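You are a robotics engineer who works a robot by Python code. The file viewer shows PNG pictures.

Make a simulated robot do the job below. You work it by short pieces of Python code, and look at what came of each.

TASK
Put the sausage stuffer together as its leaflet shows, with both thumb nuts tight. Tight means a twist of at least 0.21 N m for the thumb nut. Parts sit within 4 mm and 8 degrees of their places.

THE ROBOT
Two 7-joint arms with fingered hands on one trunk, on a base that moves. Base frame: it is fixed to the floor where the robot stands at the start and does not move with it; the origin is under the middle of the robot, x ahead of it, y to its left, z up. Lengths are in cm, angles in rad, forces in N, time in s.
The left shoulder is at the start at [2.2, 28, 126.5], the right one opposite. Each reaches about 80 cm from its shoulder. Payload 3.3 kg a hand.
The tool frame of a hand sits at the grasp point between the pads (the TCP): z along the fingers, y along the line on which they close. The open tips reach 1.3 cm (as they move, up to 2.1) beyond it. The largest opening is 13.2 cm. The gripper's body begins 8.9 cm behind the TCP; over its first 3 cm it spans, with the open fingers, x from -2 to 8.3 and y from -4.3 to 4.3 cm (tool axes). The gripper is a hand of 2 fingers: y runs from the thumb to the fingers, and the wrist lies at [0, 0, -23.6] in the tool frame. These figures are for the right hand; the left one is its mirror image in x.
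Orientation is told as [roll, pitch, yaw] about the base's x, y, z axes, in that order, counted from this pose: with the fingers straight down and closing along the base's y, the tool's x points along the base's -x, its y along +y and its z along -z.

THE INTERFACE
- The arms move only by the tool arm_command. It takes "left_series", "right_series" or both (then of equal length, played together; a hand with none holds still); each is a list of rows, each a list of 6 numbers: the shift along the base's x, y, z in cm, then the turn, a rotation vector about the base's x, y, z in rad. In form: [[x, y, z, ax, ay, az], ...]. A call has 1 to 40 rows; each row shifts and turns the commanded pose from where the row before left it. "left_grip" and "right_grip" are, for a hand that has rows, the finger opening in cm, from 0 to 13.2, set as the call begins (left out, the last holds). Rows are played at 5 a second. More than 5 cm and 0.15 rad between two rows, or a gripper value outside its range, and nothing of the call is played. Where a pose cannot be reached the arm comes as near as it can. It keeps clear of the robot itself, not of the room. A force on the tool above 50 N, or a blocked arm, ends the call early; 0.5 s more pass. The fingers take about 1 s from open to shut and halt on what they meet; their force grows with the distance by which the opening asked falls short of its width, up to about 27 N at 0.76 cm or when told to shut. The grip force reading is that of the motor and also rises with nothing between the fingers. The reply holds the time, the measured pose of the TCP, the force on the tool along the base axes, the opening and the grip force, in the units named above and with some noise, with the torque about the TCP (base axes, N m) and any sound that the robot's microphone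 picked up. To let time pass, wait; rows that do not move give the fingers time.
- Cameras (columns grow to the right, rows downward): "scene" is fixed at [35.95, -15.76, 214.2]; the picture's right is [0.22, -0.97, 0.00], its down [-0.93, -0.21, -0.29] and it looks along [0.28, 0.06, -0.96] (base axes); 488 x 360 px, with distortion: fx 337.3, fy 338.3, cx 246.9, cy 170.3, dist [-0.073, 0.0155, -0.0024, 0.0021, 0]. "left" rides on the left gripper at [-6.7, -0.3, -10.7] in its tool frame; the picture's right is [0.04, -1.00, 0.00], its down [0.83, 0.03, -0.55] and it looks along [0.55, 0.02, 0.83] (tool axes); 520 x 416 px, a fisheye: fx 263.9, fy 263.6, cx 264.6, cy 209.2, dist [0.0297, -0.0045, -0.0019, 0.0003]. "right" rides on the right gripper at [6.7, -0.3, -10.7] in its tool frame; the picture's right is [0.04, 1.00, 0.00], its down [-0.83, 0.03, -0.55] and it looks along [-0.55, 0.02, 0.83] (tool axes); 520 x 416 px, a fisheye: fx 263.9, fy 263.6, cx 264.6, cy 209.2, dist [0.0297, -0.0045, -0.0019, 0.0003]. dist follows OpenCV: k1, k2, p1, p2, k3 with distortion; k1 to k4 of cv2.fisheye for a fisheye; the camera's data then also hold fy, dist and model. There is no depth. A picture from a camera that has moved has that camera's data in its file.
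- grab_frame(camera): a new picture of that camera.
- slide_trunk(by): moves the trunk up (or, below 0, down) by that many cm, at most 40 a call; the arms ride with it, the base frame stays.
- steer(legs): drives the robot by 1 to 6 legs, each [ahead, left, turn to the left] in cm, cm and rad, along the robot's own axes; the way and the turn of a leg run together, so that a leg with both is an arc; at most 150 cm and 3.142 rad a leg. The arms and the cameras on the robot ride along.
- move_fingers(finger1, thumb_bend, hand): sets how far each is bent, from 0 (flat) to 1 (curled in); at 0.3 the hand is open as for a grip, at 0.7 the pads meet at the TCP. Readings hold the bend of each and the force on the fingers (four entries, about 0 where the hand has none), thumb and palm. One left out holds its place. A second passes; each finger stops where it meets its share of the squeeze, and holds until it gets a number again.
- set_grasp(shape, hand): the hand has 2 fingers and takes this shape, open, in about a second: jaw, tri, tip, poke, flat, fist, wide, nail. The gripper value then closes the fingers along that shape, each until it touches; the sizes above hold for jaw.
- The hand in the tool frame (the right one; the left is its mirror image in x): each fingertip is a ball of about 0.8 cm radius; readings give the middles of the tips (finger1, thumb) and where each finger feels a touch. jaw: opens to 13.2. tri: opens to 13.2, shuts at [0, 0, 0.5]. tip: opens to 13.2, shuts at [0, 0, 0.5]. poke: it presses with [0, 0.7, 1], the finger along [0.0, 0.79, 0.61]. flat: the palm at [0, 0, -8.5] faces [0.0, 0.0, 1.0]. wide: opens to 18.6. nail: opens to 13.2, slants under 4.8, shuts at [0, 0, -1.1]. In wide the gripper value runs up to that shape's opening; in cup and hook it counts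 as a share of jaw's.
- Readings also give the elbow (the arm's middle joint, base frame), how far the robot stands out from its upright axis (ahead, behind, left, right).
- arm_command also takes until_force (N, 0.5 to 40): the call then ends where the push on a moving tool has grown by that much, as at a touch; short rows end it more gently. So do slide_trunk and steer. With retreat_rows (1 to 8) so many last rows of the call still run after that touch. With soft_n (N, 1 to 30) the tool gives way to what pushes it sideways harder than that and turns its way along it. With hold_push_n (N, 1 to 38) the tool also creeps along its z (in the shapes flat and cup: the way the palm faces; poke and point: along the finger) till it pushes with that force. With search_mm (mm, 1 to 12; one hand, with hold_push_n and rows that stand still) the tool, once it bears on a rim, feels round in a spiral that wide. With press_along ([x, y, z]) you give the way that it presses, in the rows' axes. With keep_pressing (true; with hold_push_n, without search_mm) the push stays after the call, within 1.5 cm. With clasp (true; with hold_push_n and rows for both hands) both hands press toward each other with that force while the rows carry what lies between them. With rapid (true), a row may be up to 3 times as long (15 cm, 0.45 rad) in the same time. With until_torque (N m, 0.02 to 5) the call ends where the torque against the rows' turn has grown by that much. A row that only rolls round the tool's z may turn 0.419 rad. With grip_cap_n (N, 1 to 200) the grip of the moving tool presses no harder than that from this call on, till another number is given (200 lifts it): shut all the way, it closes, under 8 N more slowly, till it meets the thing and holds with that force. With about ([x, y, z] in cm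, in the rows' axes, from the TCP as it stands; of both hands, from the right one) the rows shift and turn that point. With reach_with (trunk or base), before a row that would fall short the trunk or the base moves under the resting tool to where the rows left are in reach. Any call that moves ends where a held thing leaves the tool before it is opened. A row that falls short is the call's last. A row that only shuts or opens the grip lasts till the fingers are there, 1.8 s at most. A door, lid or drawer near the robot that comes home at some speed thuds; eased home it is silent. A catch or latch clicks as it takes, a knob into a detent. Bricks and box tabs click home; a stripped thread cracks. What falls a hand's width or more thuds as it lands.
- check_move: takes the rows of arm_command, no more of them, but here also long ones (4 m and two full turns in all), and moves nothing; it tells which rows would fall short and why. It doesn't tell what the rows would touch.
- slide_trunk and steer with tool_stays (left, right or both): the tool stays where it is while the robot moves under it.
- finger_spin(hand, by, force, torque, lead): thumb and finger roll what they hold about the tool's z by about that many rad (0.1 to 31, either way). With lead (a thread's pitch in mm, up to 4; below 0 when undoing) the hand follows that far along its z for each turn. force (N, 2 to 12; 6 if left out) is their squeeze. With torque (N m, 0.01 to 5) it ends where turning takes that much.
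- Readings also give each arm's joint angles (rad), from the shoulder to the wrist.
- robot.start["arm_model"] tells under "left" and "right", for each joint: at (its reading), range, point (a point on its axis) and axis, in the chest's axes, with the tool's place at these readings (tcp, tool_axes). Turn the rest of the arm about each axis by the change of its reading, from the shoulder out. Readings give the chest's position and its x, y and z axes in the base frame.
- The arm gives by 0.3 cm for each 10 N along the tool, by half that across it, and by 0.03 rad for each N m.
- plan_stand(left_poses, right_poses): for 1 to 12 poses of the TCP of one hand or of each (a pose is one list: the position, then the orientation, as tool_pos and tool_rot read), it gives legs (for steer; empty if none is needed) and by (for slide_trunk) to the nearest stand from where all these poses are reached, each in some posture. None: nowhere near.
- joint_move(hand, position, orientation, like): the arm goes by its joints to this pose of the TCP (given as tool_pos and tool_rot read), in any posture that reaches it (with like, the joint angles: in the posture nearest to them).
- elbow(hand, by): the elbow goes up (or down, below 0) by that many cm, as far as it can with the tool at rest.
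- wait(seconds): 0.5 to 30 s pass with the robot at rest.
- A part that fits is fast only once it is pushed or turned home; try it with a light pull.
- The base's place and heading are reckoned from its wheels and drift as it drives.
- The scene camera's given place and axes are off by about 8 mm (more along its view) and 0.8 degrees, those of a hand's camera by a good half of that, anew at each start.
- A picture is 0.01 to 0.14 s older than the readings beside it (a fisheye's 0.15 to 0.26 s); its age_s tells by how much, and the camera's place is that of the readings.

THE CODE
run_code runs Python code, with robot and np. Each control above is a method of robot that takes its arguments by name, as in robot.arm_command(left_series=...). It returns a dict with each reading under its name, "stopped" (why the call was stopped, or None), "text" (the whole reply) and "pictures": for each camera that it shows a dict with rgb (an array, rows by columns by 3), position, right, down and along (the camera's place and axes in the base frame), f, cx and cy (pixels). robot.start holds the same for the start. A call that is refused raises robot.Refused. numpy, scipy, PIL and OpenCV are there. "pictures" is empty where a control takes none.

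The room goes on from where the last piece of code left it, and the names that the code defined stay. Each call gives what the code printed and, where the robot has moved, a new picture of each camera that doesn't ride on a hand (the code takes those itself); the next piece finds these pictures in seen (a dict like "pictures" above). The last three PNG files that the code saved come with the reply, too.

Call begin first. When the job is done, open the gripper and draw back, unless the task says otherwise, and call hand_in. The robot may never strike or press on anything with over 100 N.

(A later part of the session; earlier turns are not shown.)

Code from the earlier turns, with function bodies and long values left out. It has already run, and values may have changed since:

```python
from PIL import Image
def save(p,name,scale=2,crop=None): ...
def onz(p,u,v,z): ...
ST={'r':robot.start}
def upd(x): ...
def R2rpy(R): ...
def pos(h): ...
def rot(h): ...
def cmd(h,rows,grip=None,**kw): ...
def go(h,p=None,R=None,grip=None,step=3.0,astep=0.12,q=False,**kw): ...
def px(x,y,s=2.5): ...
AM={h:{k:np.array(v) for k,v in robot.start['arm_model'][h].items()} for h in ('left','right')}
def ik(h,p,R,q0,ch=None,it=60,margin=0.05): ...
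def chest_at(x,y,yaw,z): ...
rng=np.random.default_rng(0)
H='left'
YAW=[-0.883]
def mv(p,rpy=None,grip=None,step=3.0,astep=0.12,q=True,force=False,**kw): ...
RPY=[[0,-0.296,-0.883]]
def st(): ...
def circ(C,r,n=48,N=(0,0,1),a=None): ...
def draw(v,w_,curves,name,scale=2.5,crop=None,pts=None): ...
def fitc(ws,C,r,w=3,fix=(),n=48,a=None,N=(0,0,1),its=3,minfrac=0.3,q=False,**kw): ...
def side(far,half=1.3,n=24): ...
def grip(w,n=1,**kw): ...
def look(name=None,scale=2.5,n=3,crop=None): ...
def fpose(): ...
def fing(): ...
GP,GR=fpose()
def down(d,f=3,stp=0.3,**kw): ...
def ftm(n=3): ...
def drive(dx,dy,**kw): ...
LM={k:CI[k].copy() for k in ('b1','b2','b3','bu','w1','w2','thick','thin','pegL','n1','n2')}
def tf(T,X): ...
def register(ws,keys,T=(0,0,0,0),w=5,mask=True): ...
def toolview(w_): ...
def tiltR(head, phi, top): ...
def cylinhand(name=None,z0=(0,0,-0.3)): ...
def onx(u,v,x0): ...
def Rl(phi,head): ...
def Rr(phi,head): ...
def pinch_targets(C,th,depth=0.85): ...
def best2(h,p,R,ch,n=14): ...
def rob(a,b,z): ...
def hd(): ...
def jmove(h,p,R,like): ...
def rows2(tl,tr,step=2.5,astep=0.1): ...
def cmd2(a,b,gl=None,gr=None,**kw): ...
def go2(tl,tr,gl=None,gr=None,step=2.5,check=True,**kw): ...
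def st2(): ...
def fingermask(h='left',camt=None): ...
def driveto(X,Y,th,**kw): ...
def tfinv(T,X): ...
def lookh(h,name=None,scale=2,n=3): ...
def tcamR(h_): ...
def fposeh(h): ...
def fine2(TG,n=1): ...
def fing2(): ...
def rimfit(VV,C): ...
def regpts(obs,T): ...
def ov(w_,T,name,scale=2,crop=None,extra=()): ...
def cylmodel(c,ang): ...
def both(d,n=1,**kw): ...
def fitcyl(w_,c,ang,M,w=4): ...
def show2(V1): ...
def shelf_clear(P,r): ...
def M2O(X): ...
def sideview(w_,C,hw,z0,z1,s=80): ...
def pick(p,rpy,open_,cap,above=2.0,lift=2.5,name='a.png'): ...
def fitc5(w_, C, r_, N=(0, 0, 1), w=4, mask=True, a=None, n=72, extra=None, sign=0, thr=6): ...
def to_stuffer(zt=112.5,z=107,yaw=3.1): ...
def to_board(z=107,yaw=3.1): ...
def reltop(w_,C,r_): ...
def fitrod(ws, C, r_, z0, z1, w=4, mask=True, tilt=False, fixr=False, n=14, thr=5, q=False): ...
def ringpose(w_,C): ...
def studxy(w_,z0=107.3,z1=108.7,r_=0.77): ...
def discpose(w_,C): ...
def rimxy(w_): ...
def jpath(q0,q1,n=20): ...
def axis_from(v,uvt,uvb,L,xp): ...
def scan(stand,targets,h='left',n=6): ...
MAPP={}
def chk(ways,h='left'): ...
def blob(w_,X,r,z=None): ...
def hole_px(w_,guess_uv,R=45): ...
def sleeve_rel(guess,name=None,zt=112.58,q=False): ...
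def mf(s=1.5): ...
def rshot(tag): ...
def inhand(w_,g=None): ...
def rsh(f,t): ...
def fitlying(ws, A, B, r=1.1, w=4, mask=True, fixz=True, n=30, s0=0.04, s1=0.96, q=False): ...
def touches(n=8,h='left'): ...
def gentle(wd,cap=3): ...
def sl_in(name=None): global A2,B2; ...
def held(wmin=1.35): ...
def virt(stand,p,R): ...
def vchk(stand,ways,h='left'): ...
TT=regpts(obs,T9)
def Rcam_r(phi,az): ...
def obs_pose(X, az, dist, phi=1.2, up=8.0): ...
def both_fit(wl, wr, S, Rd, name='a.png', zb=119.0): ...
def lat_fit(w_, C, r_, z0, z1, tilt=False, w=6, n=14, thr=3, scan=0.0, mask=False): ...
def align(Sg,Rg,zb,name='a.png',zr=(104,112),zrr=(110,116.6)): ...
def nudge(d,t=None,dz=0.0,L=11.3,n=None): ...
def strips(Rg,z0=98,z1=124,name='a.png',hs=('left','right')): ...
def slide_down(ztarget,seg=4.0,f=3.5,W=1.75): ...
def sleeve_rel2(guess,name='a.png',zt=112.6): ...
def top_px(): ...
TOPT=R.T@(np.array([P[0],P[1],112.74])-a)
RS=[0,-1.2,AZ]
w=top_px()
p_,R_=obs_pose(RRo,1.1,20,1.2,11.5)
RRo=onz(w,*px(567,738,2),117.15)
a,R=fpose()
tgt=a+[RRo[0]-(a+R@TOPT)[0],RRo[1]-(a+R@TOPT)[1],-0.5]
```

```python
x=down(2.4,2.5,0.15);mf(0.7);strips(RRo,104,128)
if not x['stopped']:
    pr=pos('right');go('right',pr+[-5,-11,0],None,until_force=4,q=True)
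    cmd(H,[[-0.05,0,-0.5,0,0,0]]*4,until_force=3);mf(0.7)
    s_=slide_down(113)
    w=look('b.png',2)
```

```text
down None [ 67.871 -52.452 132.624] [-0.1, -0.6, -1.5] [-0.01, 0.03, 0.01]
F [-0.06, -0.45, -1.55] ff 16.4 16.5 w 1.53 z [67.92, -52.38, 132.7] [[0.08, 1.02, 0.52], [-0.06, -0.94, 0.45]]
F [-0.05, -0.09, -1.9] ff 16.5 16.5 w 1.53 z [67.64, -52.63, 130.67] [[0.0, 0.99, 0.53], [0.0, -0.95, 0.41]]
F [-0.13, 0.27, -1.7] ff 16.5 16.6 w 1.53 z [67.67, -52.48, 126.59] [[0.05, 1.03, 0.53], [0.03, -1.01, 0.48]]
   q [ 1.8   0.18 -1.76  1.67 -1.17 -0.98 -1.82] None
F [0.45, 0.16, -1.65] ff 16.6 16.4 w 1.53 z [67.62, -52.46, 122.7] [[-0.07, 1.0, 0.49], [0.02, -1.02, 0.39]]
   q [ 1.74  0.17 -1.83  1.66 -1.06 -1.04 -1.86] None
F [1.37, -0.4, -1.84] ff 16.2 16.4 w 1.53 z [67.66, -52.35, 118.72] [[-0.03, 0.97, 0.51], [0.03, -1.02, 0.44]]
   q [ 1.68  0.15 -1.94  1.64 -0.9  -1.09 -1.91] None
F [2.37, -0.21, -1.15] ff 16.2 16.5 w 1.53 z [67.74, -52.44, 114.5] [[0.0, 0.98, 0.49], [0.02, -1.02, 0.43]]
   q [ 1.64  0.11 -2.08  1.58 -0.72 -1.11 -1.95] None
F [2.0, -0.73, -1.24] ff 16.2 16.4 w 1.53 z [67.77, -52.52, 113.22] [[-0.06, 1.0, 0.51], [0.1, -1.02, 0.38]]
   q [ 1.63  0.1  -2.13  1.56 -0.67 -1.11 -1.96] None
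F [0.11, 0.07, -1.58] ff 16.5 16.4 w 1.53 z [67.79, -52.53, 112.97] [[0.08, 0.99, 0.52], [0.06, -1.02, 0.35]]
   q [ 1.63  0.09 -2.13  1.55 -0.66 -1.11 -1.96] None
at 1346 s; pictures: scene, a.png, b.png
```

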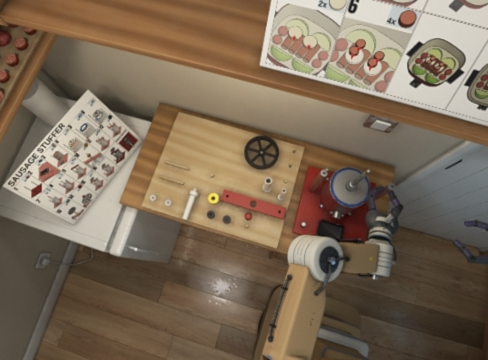

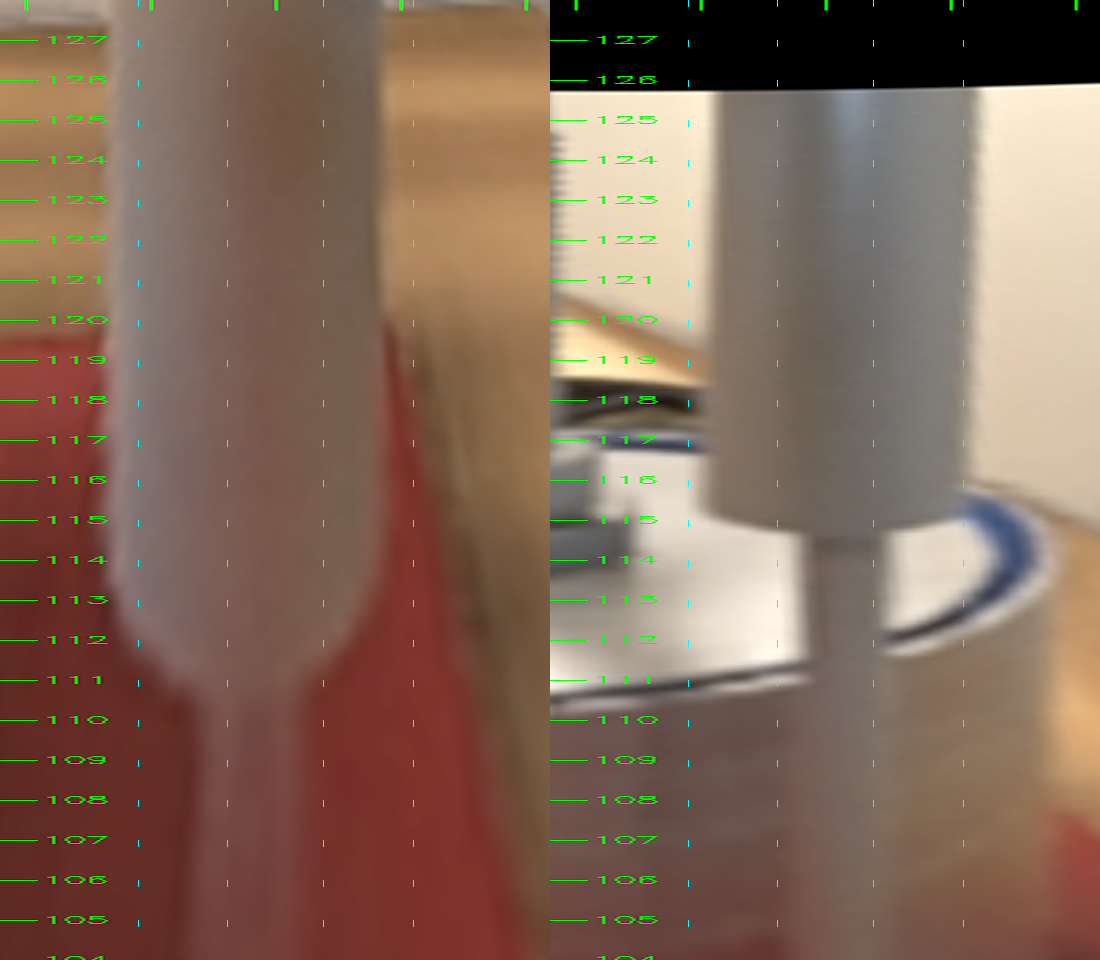

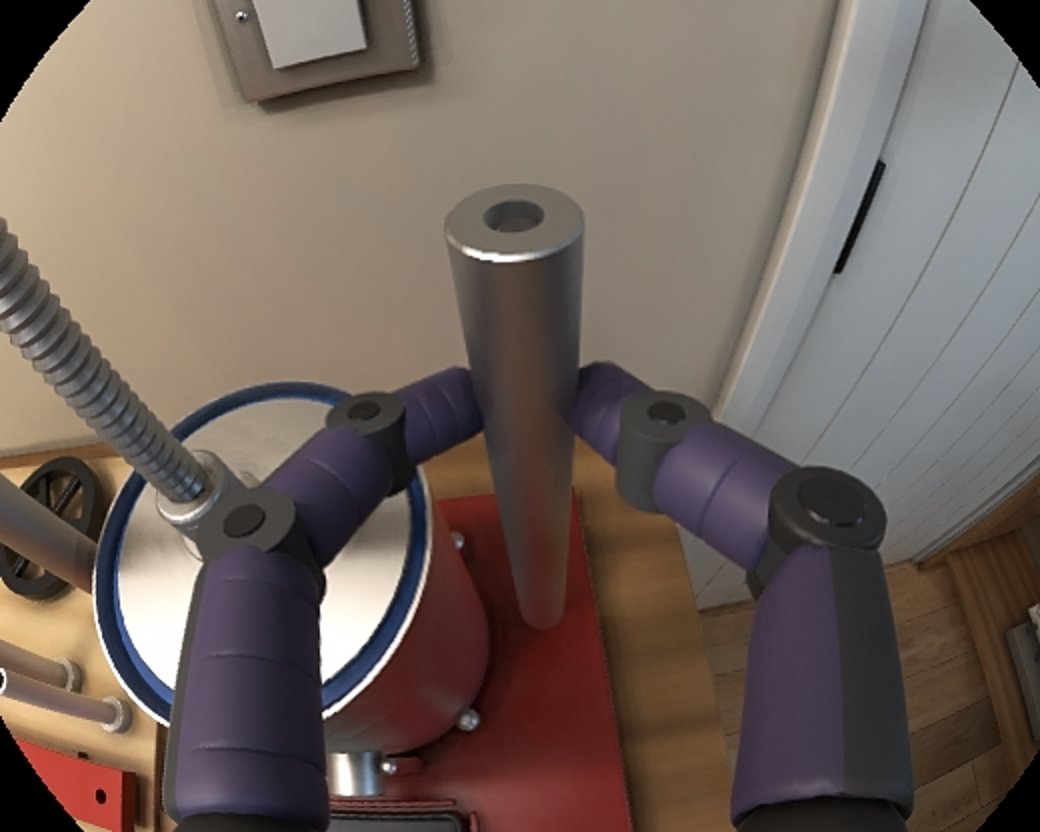

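```python
down(4.4,3,0.25);mf(0.7);print(ST['r']['left_finger forces'])
if 108.9<fpose()[0][2]<109.7:
    grip(2.3,2);grip(3.1,2);fing()
    dv=-4*rot(H)[:,2]+[0,0,1.5]
    x=cmd(H,[list(dv/5)+[0,0,0]]*5,until_force=3);print(x['stopped'])
    e=R2rpy(rot(H));YAW[0]=e[2];RPY[0]=list(e)
    mv([58,-46,120],[0,-1.0,-0.17],until_force=4,step=2,grip=3.1);st()
upd(robot.wait(seconds=0.5));w=look('a.png',2)
```

```text
down stopped in row 18 (left hand): the force on the tool changed by as much as was asked; the commanded pose now lies on the row's line, as far along as the tool got [ 67.848 -52.474 109.171] [-0.1, -1.5, -0.3] [-0.01, 0.0, -0.01]
F [0.44, -1.11, -0.1] ff 16.3 17.3 w 1.54 z [67.87, -52.43, 109.21] [[-0.08, 1.0, 0.57], [0.06, -1.02, 0.34]]
[16.3, 0.0, 0.0, 0.0, 17.3, 0.0]
w 3.13 gf 0.1 tips [[0.03, 2.31, 0.49], [-0.06, -2.43, 0.39]] ff [0.0, 0.0, 0.1, 0.0, 0.0, 0.0] F [-0.9, -0.8, -0.3] M [-0.02, 0.01, -0.01] []
None
left t 1360.9 pos [57.84, -46.13, 120.0] rot [-0.002, -1.004, -0.165] F [-0.4, 0.4, 0.7] M [0.0, 0.02, 0.03] w 3.14 gf 0.1 stop: None
left q [2.065, 0.098, -2.136, 2.161, -1.307, -0.787, -1.077] elbow [38.91, -29.14, 151.31] chest [7.95, -54.51, 138.58]
shelf 18.6
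at 1362 s; pictures: scene, a.png
```

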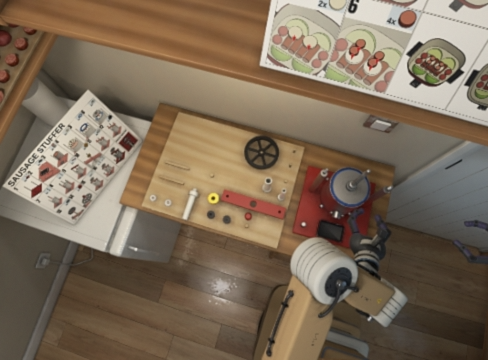

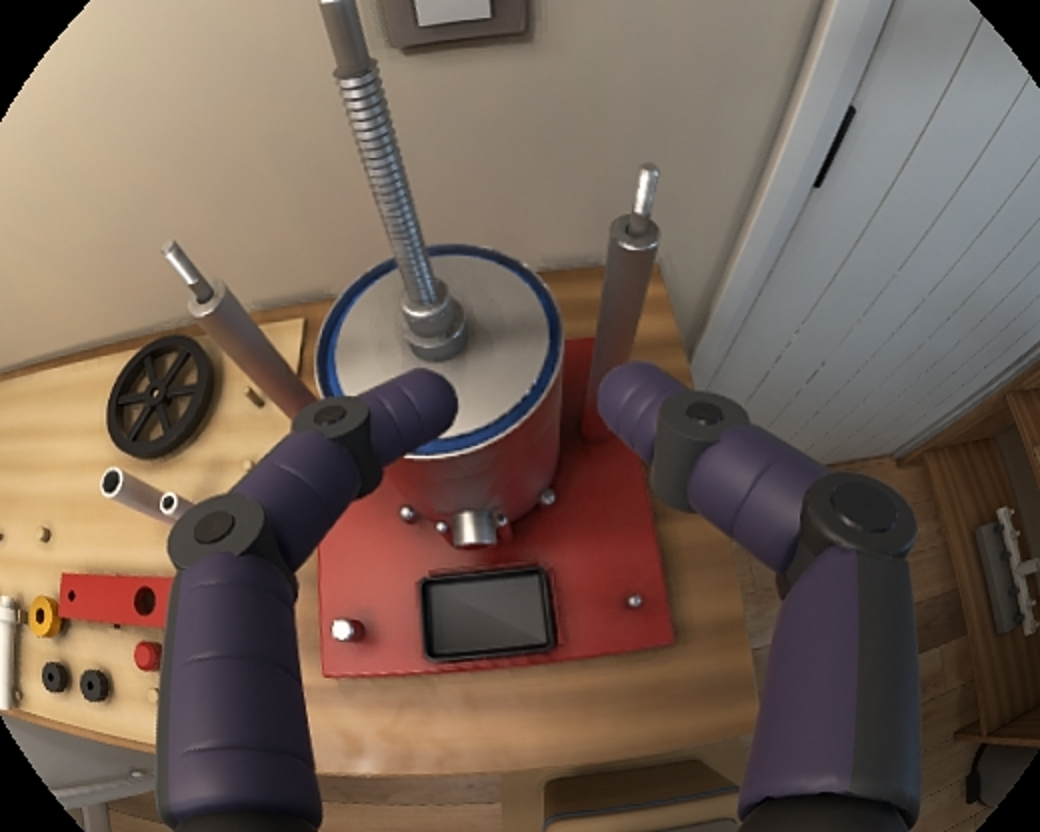

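```python
def allsol(h,p,R,ch,n=14):
    lo,hi=AM[h]['range'].T;out=[]
    for k in range(n):
        q0=np.array([rng.uniform(0.5,2.9),rng.uniform(0,1.8),rng.uniform(-2.5,-0.5),rng.uniform(0.5,2),rng.uniform(-1.3,1.3),rng.uniform(-1.5,1.5),rng.uniform(-3,3)])
        q,e,P=ik(h,p,R,q0,ch,it=40)
        if e<3e-3: out.append((round(float(np.minimum(q-lo,hi-q).min()),2),q.round(1).tolist(),P[3].round(0).tolist()))
    return sorted(out,reverse=True)
Rb=Rl(0.85,-1.645)
for stand in [(8,-42,-0.1,135),(11,-29,-0.86,135),(14,-20,-0.6,135),(8,-20,-0.9,132),(10,-10,-1.1,132)]:
    print(stand)
    for p in ([59.8,-13.2,92.7],[68.8,-42.5,115],[68.8,-42.5,127]):
        o=allsol('left',p,Rb,chest_at(*stand));print('  ',p,len(o),o[:2])
```

```text
(8, -42, -0.1, 135)
   [59.8, -13.2, 92.7] 0 []
   [68.8, -42.5, 115] 0 []
   [68.8, -42.5, 127] 0 []
(11, -29, -0.86, 135)
   [59.8, -13.2, 92.7] 6 [(0.43, [0.6, 1.6, -2.1, 1.6, 0.6, 0.6, 2.5], [56.0, 7.0, 134.0]), (0.41, [0.7, 1.6, -2.2, 1.6, 0.6, 0.6, 2.5], [55.0, 7.0, 134.0])]
   [68.8, -42.5, 115] 6 [(0.15, [1.1, 1.3, -1.0, 1.8, -0.9, 0.2, 2.9], [61.0, -2.0, 132.0]), (0.12, [1.3, 1.3, -1.2, 1.8, -0.9, 0.2, 2.9], [61.0, -2.0, 133.0])]
   [68.8, -42.5, 127] 6 [(0.06, [1.5, 1.2, -0.9, 1.7, -1.4, 0.3, 2.9], [62.0, -5.0, 136.0]), (0.05, [1.5, 1.2, -0.9, 1.7, -1.3, 0.3, 3.0], [62.0, -5.0, 136.0])]
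(14, -20, -0.6, 135)
   [59.8, -13.2, 92.7] 4 [(0.65, [0.5, 1.3, -1.3, 1.8, -0.2, 0.3, 2.4], [52.0, 21.0, 127.0]), (0.65, [0.5, 1.3, -1.3, 1.8, -0.2, 0.3, 2.4], [52.0, 21.0, 127.0])]
   [68.8, -42.5, 115] 12 [(0.35, [1.3, 0.5, -1.0, 1.2, -1.1, 0.0, 2.7], [60.0, -3.0, 130.0]), (0.23, [1.3, 0.5, -0.8, 1.1, -1.2, -0.1, 2.6], [60.0, -4.0, 129.0])]
   [68.8, -42.5, 127] 9 [(0.11, [2.2, 0.4, -2.5, 1.4, -0.1, 0.6, -2.7], [57.0, -2.0, 150.0]), (0.1, [2.2, 0.4, -2.5, 1.4, -0.0, 0.6, -2.7], [57.0, -2.0, 150.0])]
(8, -20, -0.9, 132)
   [59.8, -13.2, 92.7] 3 [(0.19, [1.4, 1.8, -2.4, 1.8, 0.0, 0.4, 2.4], [52.0, 17.0, 131.0]), (0.13, [2.6, 2.4, -2.4, 1.7, -1.3, 0.1, 1.9], [42.0, 16.0, 114.0])]
   [68.8, -42.5, 115] 5 [(0.19, [1.4, 1.1, -1.1, 1.5, -1.1, 0.2, 2.8], [61.0, -2.0, 130.0]), (0.15, [1.5, 1.1, -1.2, 1.5, -1.0, 0.2, 2.8], [61.0, -2.0, 131.0])]
   [68.8, -42.5, 127] 6 [(0.18, [-0.6, 2.4, 0.3, 1.5, -0.1, 0.6, -2.7], [55.0, -3.0, 149.0]), (0.08, [1.7, 0.9, -1.1, 1.3, -1.4, 0.2, 2.8], [61.0, -6.0, 136.0])]
(10, -10, -1.1, 132)
   [59.8, -13.2, 92.7] 8 [(0.4, [-0.2, 1.7, -1.3, 2.0, 0.6, 0.1, 2.6], [63.0, 13.0, 133.0]), (0.28, [1.0, 1.7, -2.3, 2.0, 0.4, 0.2, 2.5], [61.0, 17.0, 132.0])]
   [68.8, -42.5, 115] 6 [(0.24, [-0.7, 2.3, 0.2, 1.6, 0.0, 0.3, -2.8], [62.0, -3.0, 145.0]), (0.16, [-0.8, 2.2, 0.4, 1.6, -0.1, 0.3, -2.8], [63.0, -2.0, 143.0])]
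   [68.8, -42.5, 127] 7 [(0.27, [-0.5, 2.3, 0.4, 1.6, -0.3, 0.5, -2.7], [61.0, -0.0, 148.0]), (0.26, [-0.5, 2.3, 0.3, 1.6, -0.3, 0.5, -2.7], [60.0, -1.0, 149.0])]
at 1362 s; pictures: none, as the robot has not moved
```

```python
h_=hd()
go('right',rob(42,-28,122),Rr(0.7,h_+0.3),until_force=4)
mv(rob(44,24,121),[0,-0.5,h_-0.1],grip=5,until_force=4);st()
X,Y,th=ST['r']['robot x, y, heading']
x=upd(robot.steer(legs=[[0,0,float(-0.6-th)]]));print(x['stopped'],x['robot x, y, heading'])
drive(3,33);e=R2rpy(rot(H));YAW[0]=e[2];RPY[0]=list(e);st2();print(ST['r']['stands out'])
upd(robot.wait(seconds=0.5));w=look('a.png',2)
```

```text
right t 1362.6 pos [58.09, -74.27, 118.64] rot [-0.037, 1.189, -2.095] F [0.1, -0.1, 0.0] M [0.01, -0.01, -0.03] w 4.93 gf 0.0 stop: None
left t 1368.5 pos [53.9, -34.97, 121.0] rot [-0.002, -0.502, -0.207] F [-0.5, -0.2, 0.7] M [0.0, 0.0, 0.02] w 5.05 gf 0.0 stop: None
left q [2.253, 0.656, -2.053, 2.164, -1.133, -0.08, -1.775] elbow [34.13, -12.83, 153.13] chest [7.96, -54.26, 138.55]
shelf 19.0
None [7.8, -54.34, -0.59]
drive None [11.17, -21.01, -0.596]
left t 1373.3 pos [60.77, -25.33, 121.16] rot [-0.004, -0.505, -0.692] F [-0.1, 0.6, 0.2] M [0.01, 0.03, -0.01] w 5.05 gf 0.1 stop: None
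left q [2.251, 0.654, -2.053, 2.164, -1.133, -0.082, -1.775] elbow [53.41, 3.21, 152.94] chest [11.18, -21.0, 138.55]
right t 1373.3 pos [46.45, -61.87, 118.56] rot [-0.033, 1.187, -2.575] F [-0.2, 0.1, -0.2] M [0.0, 0.0, 0.0] w 4.93 gf 0.2 stop: None
right q [1.854, 0.693, -2.555, 1.534, 0.48, 0.419, -3.028] elbow [6.37, -72.17, 142.95] chest [11.18, -21.0, 138.55]
[57.5, 30.1, 50.8, 52.9]
at 1374 s; pictures: scene, a.png
```

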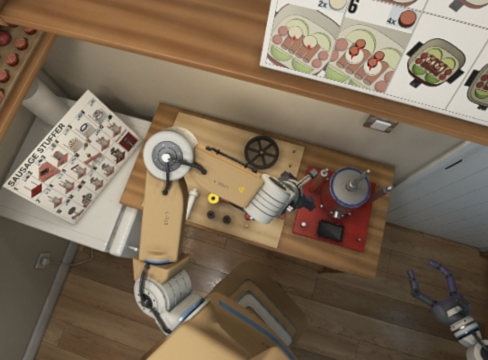

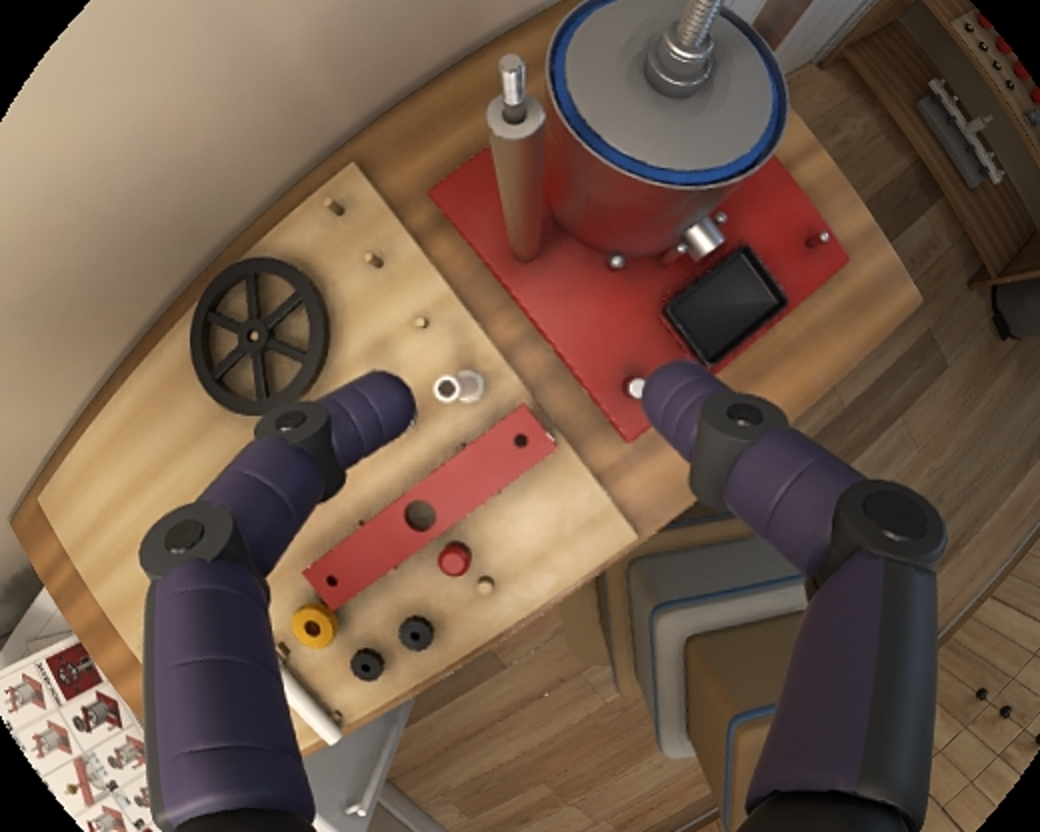

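```python
obs=[(w,'b1',(331,581)),(w,'b2',(421,515)),(w,'b3',(520,440)),(w,'bu',(313,627)),(w,'thin',(446,388)),(w,'n1',(367,665)),(w,'n2',(415,634)),(w,'RL',(511,62))]
TT=regpts(obs,TT)
FM=fingermask();MASK=FM
TT=register([w],['b1','b2','b3','bu','thin','n1','n2'],TT,w=3,mask=FM)
BY=-0.0598+TT[2];CAP=M2O([56.33,-11.08,92.5]);print(BY,CAP,M2O(LM['b2']))
mv([57,-14,108],[0,-0.3,BY],until_force=4);upd(robot.wait(seconds=0.5));WC=[look()]
mv([CAP[0],CAP[1],99],[0,0,BY],until_force=4);upd(robot.wait(seconds=0.5));WC.append(look('a.png',2));st()
mv([CAP[0]-3,CAP[1]+3,99],[0,-0.2,BY],until_force=4);upd(robot.wait(seconds=0.5));WC.append(look('b.png',2))
```

```text
T [-1.369 -0.75  -0.007  0.129] [ 0.4 -0.2 -1.1 -0.8 -0.6 -2.  -0.1  1.  -1.7 -2.3 -0.   1.3  0.6  0.4  0.8  1.1  0.6]
T [-1.589 -0.678 -0.025 -0.044] 6 mad 0.09
-0.08436341386334428 [ 54.84  -11.546  92.456] [ 59.423 -12.44   93.007]
left t 1388.7 pos [54.81, -11.58, 98.97] rot [0.001, -0.006, -0.083] F [-1.1, -0.5, -0.5] M [-0.01, 0.02, -0.03] w 5.05 gf 0.0 stop: None
left q [1.71, 0.827, -2.183, 2.053, -1.072, -0.152, -1.473] elbow [57.32, 5.87, 139.67] chest [11.1, -21.08, 138.22]
shelf 13.3
at 1392 s; pictures: scene, a.png, b.png
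```

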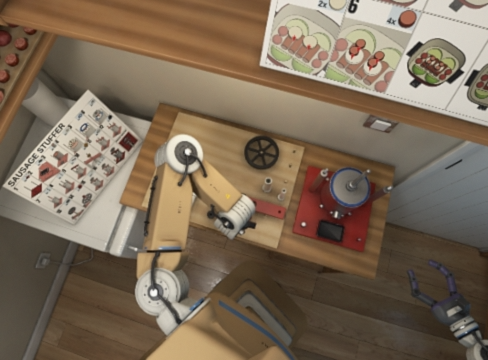

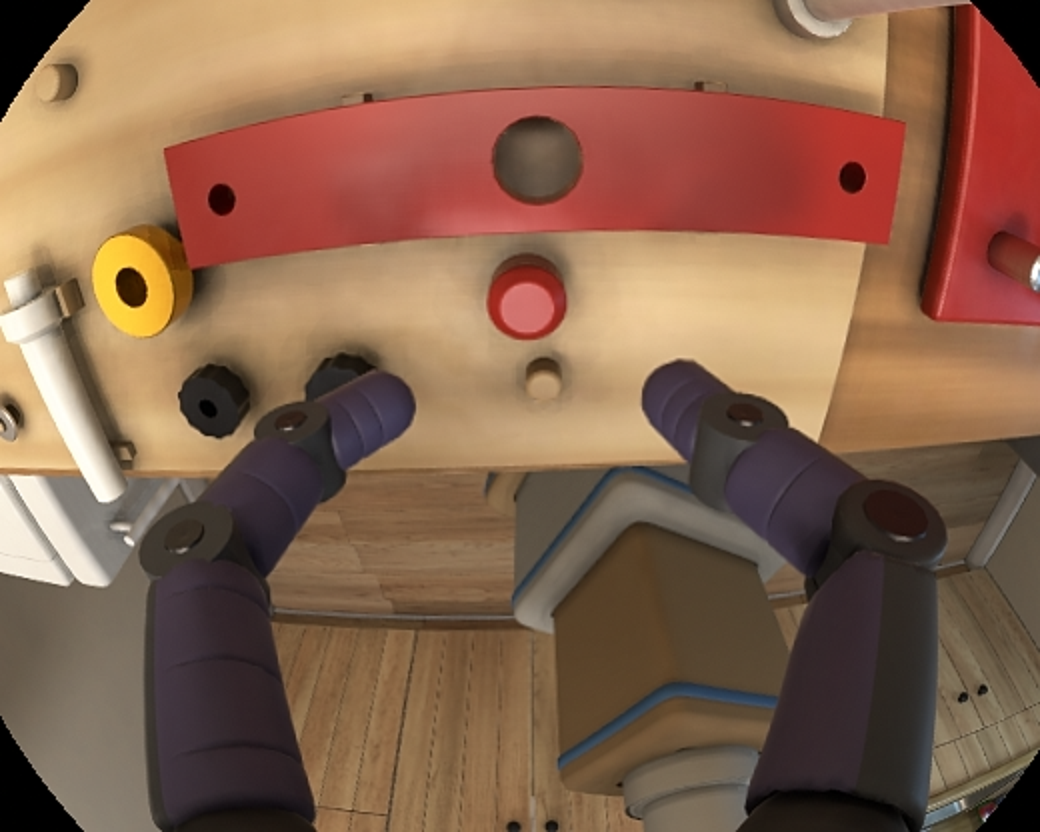

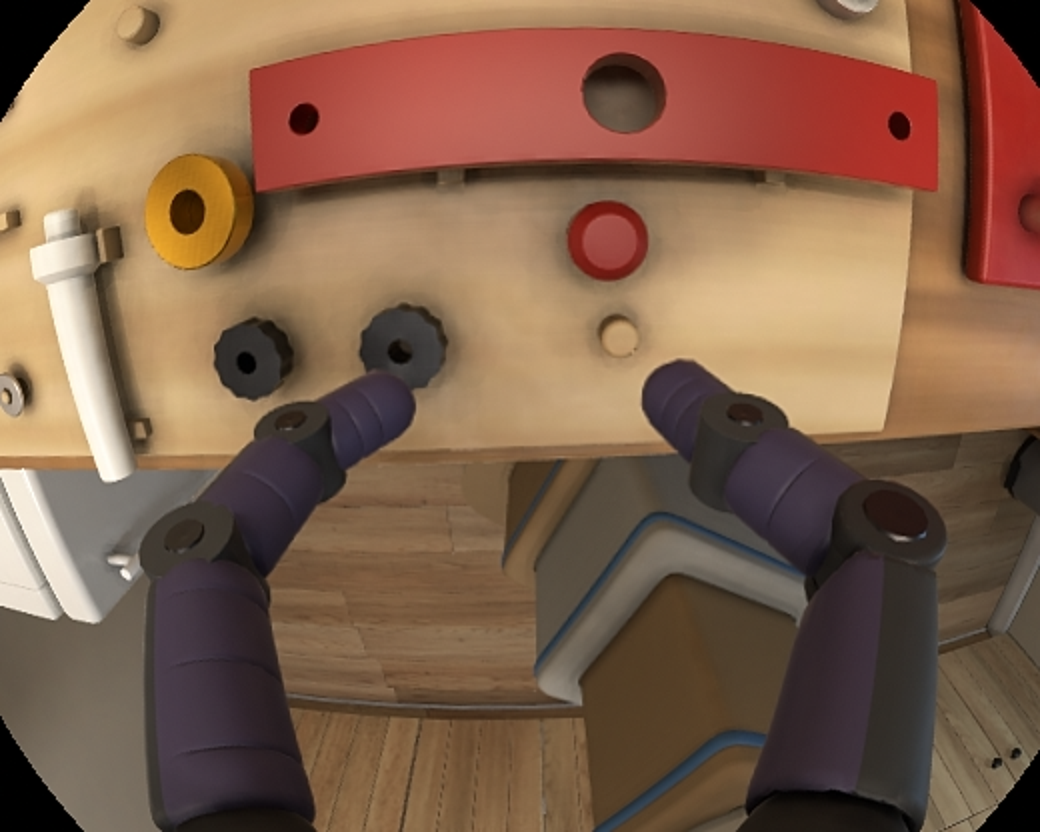

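```python
TT=register(WC,['b1','b2','b3','bu','n1','n2'],TT,w=4,mask=FM);BY=-0.0598+TT[2]
c1=fitc(WC,[CAP[0],CAP[1],92.6],0.85,w=3,mask=FM)
c2=fitc(WC,[CAP[0],CAP[1],92.2],1.28,w=2,mask=FM,a=side(True) if False else None)
B2=M2O(LM['b2']);ub=np.array([-np.sin(BY),np.cos(BY),0]);ua=np.array([np.cos(BY),np.sin(BY),0])
for w_,uvs in [(WC[1],[(165,150),(906,122),(889,243),(192,266)]),(WC[2],[(250,70),(937,82),(937,191),(256,191)])]:
    print([((onz(w_,*px(*uv,2),B2[2])-B2)@np.c_[ua,ub]).round(2).tolist() for uv in uvs])
hb=fitc(WC[1:],[B2[0],B2[1],91.8],1.26,w=3,fix=(0,1,3),a=np.linspace(0,2*np.pi,48),mask=FM)
im1=sideview(WC[1],c1,2.5,90,94.5,s=120);im2=sideview(WC[0],c1,2.5,90,94.5,s=120)
Image.fromarray(np.hstack([im1,im2])).save('a.png')
draw(WC[2],WC[2],[circ(B2,1.26),circ([B2[0],B2[1],91.8],1.26),circ(c1[:3],c1[3]),circ([c1[0],c1[1],90.7],1.28)],'b.png',8,crop=(265,15,355,150))
```

```text
T [-1.7   -0.67  -0.022 -0.009] 15 mad 0.36
[ 54.701 -11.572  92.491   0.862] views 3 pts 144 mad 0.36
[ 54.716 -11.567  92.044   1.324] views 3 pts 135 mad 0.37
[[2.07, 11.6], [2.14, -11.74], [-2.0, -11.74], [-1.94, 11.55]]
[[2.04, 11.63], [1.98, -11.78], [-2.13, -11.73], [-2.09, 11.67]]
[ 59.304 -12.442  91.543   1.26 ] views 2 pts 44 mad 0.59
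at 1392 s; pictures: a.png, b.png
```

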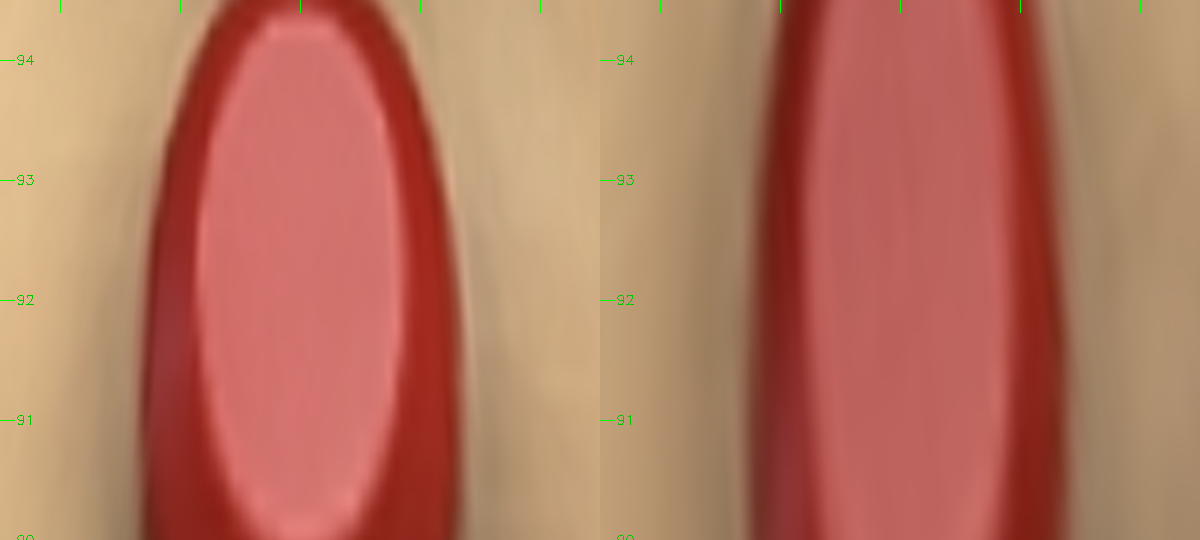

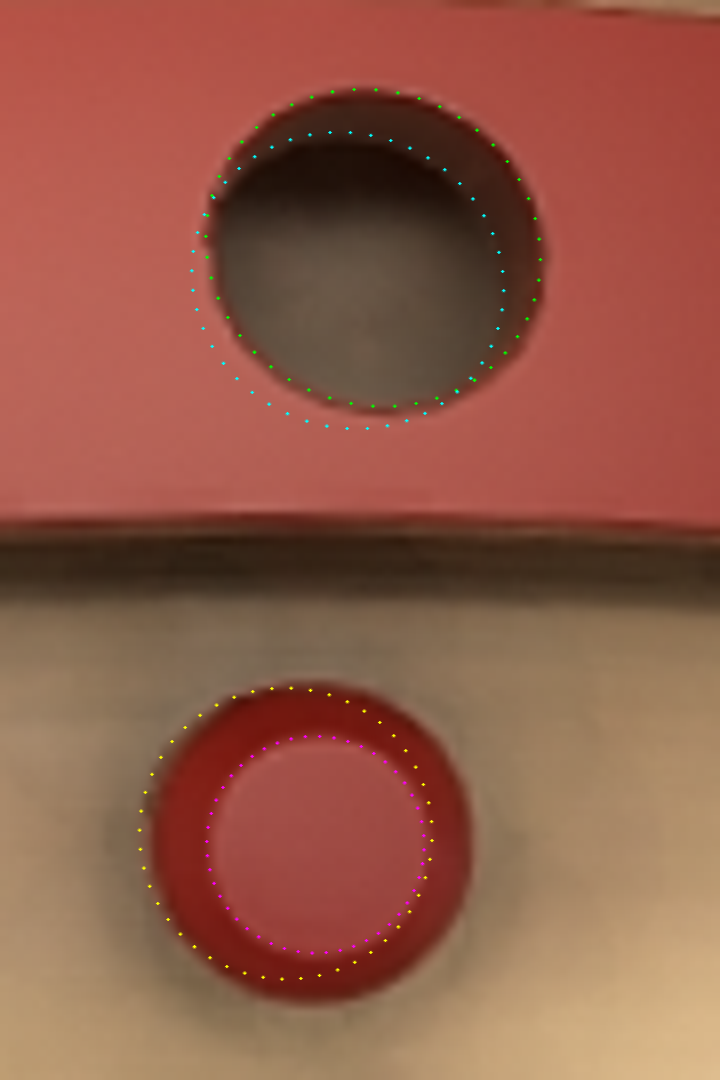

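```python
CAP=np.array([54.71,-11.57,92.5])
mv([CAP[0]+1.0,CAP[1],95.5],[0,0.25,BY],until_force=4);upd(robot.wait(seconds=0.5));w=look('b.png',2)
c1=fitc([w],CAP,0.86,w=4,fix=(2,),mask=FM)
Image.fromarray(sideview(w,c1,2.5,89.5,94,s=160)).save('a.png');st()
```

```text
[ 54.487 -11.46   92.5     0.91 ] views 1 pts 45 mad 0.33
left t 1395.7 pos [55.81, -11.33, 95.47] rot [-0.002, 0.246, -0.089] F [0.8, -0.1, -0.6] M [-0.01, 0.02, 0.01] w 5.05 gf 0.0 stop: None
left q [1.567, 0.782, -2.131, 1.651, -1.056, 0.192, -1.782] elbow [56.95, 4.52, 136.33] chest [11.3, -21.07, 137.91]
shelf 16.4
at 1396 s; pictures: scene, b.png, a.png
```

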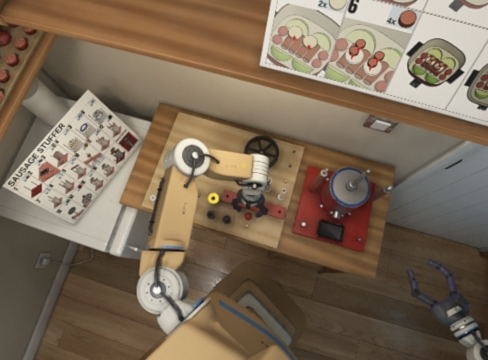

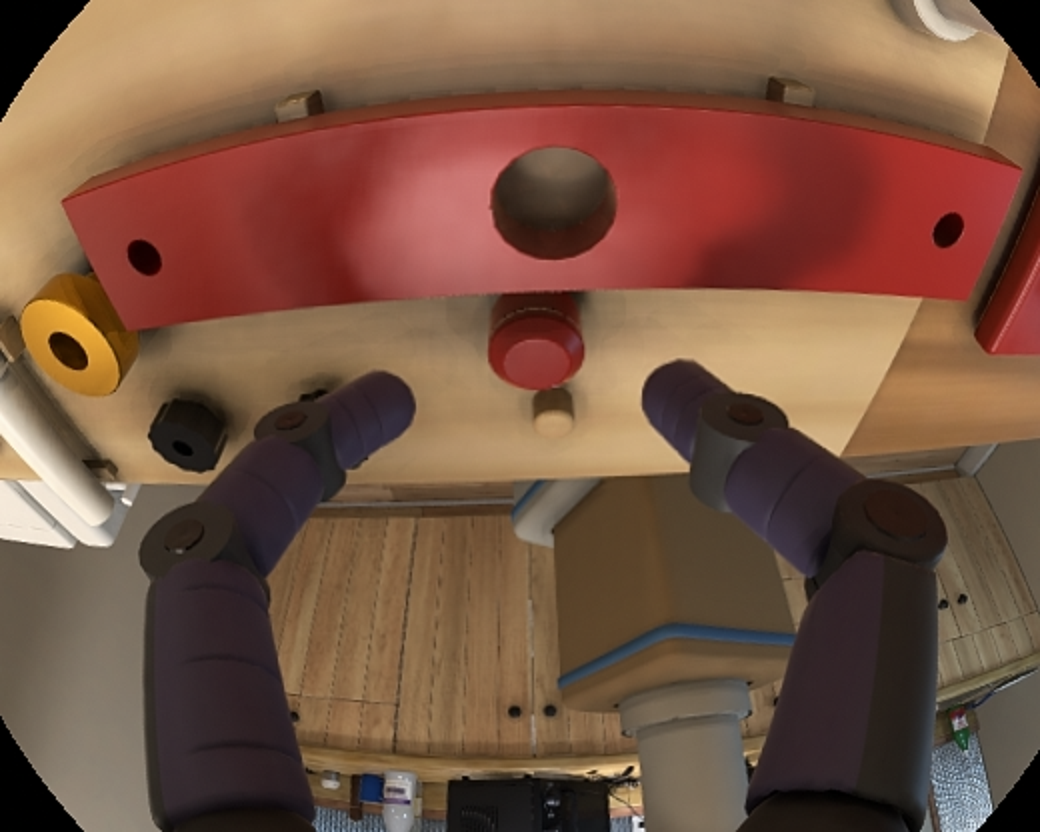

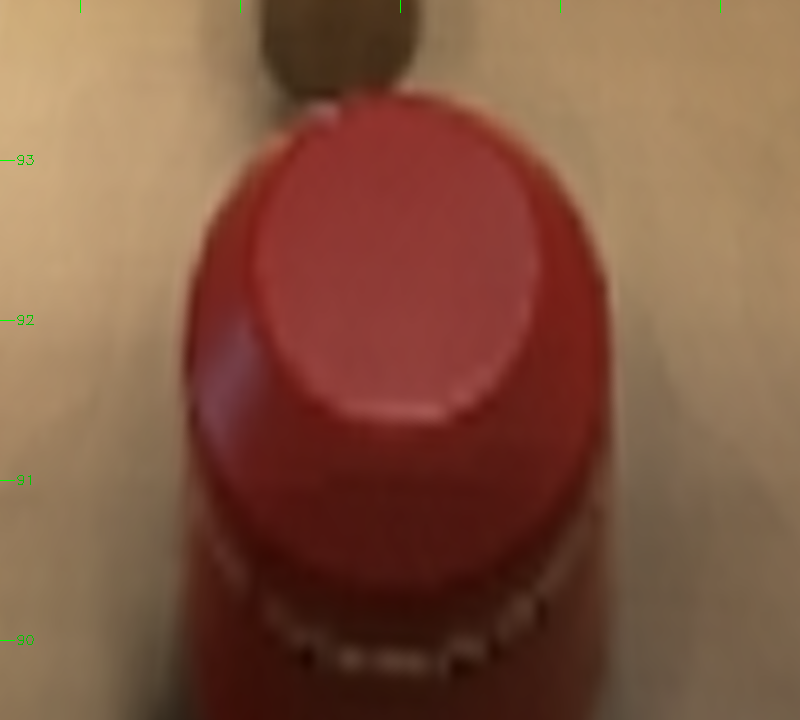

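```python
RV=[0,0,BY]
mv([CAP[0],CAP[1],94.3],RV,grip=3.9,until_force=4);upd(robot.wait(seconds=0.5));w=look()
FM2=fingermask();c1=fitc([w],CAP,0.87,w=5,fix=(2,3),mask=FM2);a,R=fpose();b=a+R@[0,-0.05,0.46];print(b)
cmd(H,[[(c1[0]-b[0])/3,(c1[1]-b[1])/3,-0.5,0,0,0]]*3,until_force=3);down(0.75,3,0.25)
w=look();c1=fitc([w],c1[:3],0.87,w=5,fix=(2,3),mask=FM2);a,R=fpose();b=a+R@[0,-0.05,0.46];print(b,c1[:2]-b[:2])
draw(w,w,[circ(c1[:3],0.87),circ([c1[0],c1[1],90.72],1.3)],'a.png',4,crop=(160,110,370,300))
```

```text
[ 54.593 -11.525  92.5     0.87 ] views 1 pts 48 mad 0.09
[ 54.631 -11.689  93.807]
down stopped in row 3 (left hand): the force on the tool changed by as much as was asked; the commanded pose now lies on the row's line, as far along as the tool got [ 54.669 -11.534  92.22 ] [0.9, -0.5, -1.1] [-0.02, 0.0, 0.01]
[ 54.651 -11.575  92.5     0.87 ] views 1 pts 47 mad 0.18
[ 54.658 -11.586  91.741] [-0.007  0.011]
at 1401 s; pictures: scene, a.png
```

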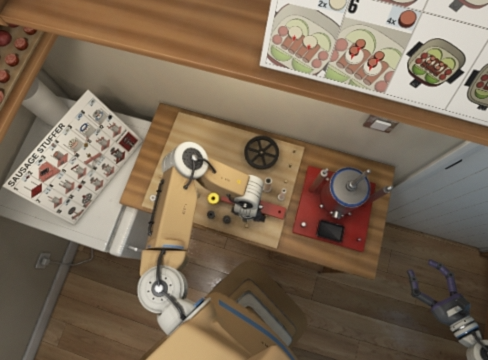

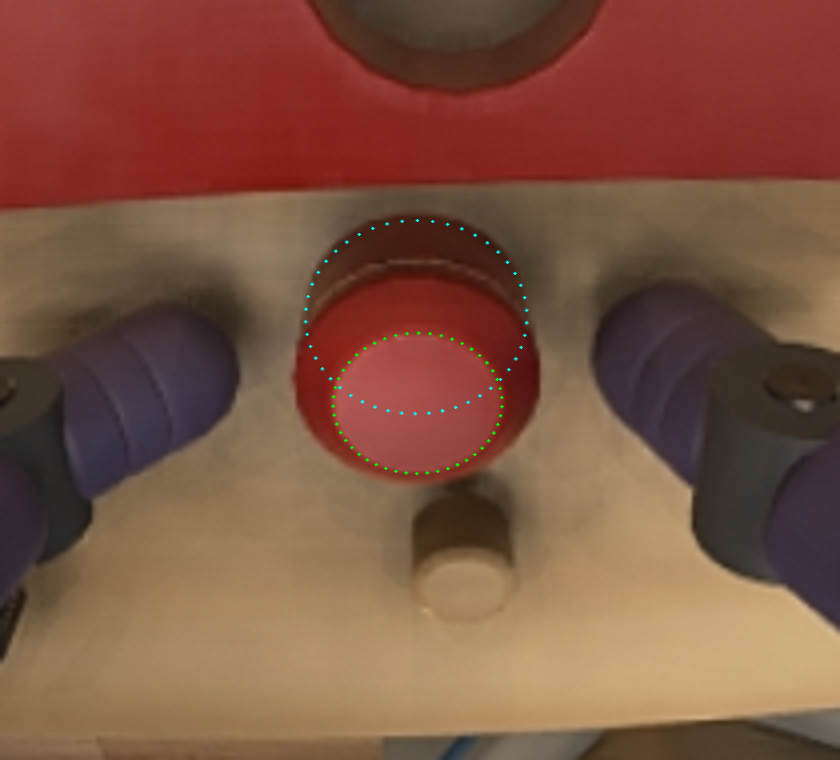

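```python
mf(0.5);gentle(2.6);T_=touches(5)
grip(0,4,grip_cap_n=6);T_=touches(3);GP[:]=fpose()[0];print(GP)
w=look('a.png',4,crop=(160,110,370,300))
```

```text
F [0.12, 0.09, 1.07] ff 2.0 0.0 w 3.78 z [54.73, -11.5, 92.17] [[-0.01, 2.74, 1.5], None]
touch [[-0.1, 1.41, 0.72], [0.08, -1.27, 0.43]] tips [[0.01, 1.92, 0.48], [-0.08, -1.9, 0.54]] w 2.22 ff 3.3 2.5 F [0.37, 0.15, 0.58]
touch [[-0.08, 1.24, 0.4], [0.09, -1.32, 0.42]] tips [[-0.04, 1.82, 0.39], [-0.01, -1.85, 0.37]] w 2.3 ff 5.3 5.3 F [0.49, -0.03, -0.16]
[ 54.673 -11.53   92.181]
at 1411 s; pictures: scene, a.png
```

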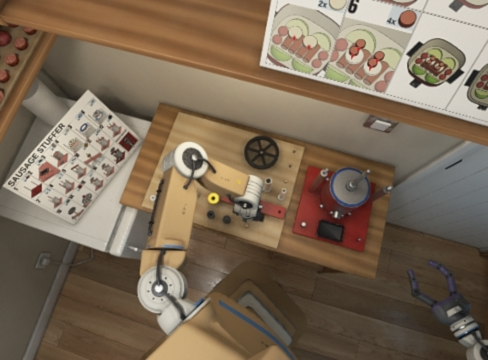

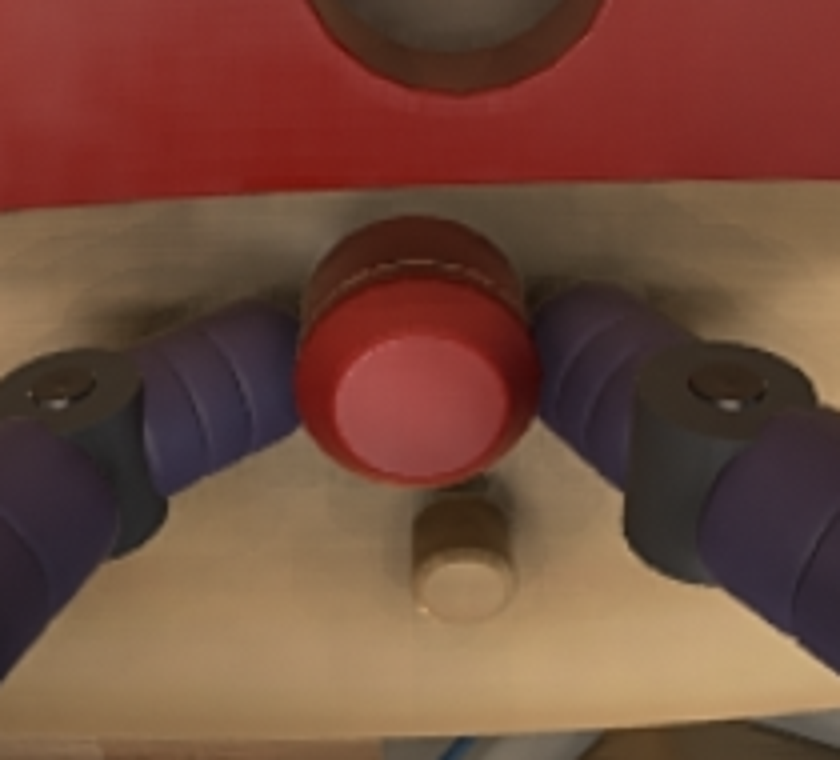

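```python
cmd(H,[[0,0,0.3,0,0,0]]*6,until_force=3);touches(2);w=look('b.png',4,crop=(160,110,370,300))
d=-4.2*ub-0.3*ua
cmd(H,[list(d/8)+[0,0,0]]*8,until_force=3);a=fpose()[0]
down(a[2]-GP[2]+0.15,2.5,0.2);mf(0.5)
grip(3.0,3);grip(4.2,2)
cmd(H,[[0,0,0.8,0,0,0]]*5);upd(robot.wait(seconds=0.5));w=look('a.png',2)
c1=fitc([w],CAP+d,0.87,w=5,fix=(2,3),mask=fingermask());MAPP['CAP']=np.ravel(tfinv(TT,c1[:3]))
```

```text
touch [[-0.07, 1.18, 0.38], [0.08, -1.25, 0.43]] tips [[-0.04, 1.82, 0.39], [-0.01, -1.85, 0.37]] w 2.3 ff 5.3 5.2 F [0.2, -0.27, 0.17]
down stopped in row 11 (left hand): the force on the tool changed by as much as was asked; the commanded pose now lies on the row's line, as far along as the tool got [ 53.937 -15.719  92.148] [0.1, -0.5, 0.9] [-0.01, 0.0, -0.01]
F [0.33, 0.19, 1.12] ff 5.6 6.5 w 2.3 z [53.91, -15.7, 92.1] [[-0.17, 1.14, 0.41], [0.16, -1.42, 0.47]]
[ 53.997 -15.72   92.5     0.87 ] views 1 pts 46 mad 0.15
at 1424 s; pictures: scene, b.png, a.png
```

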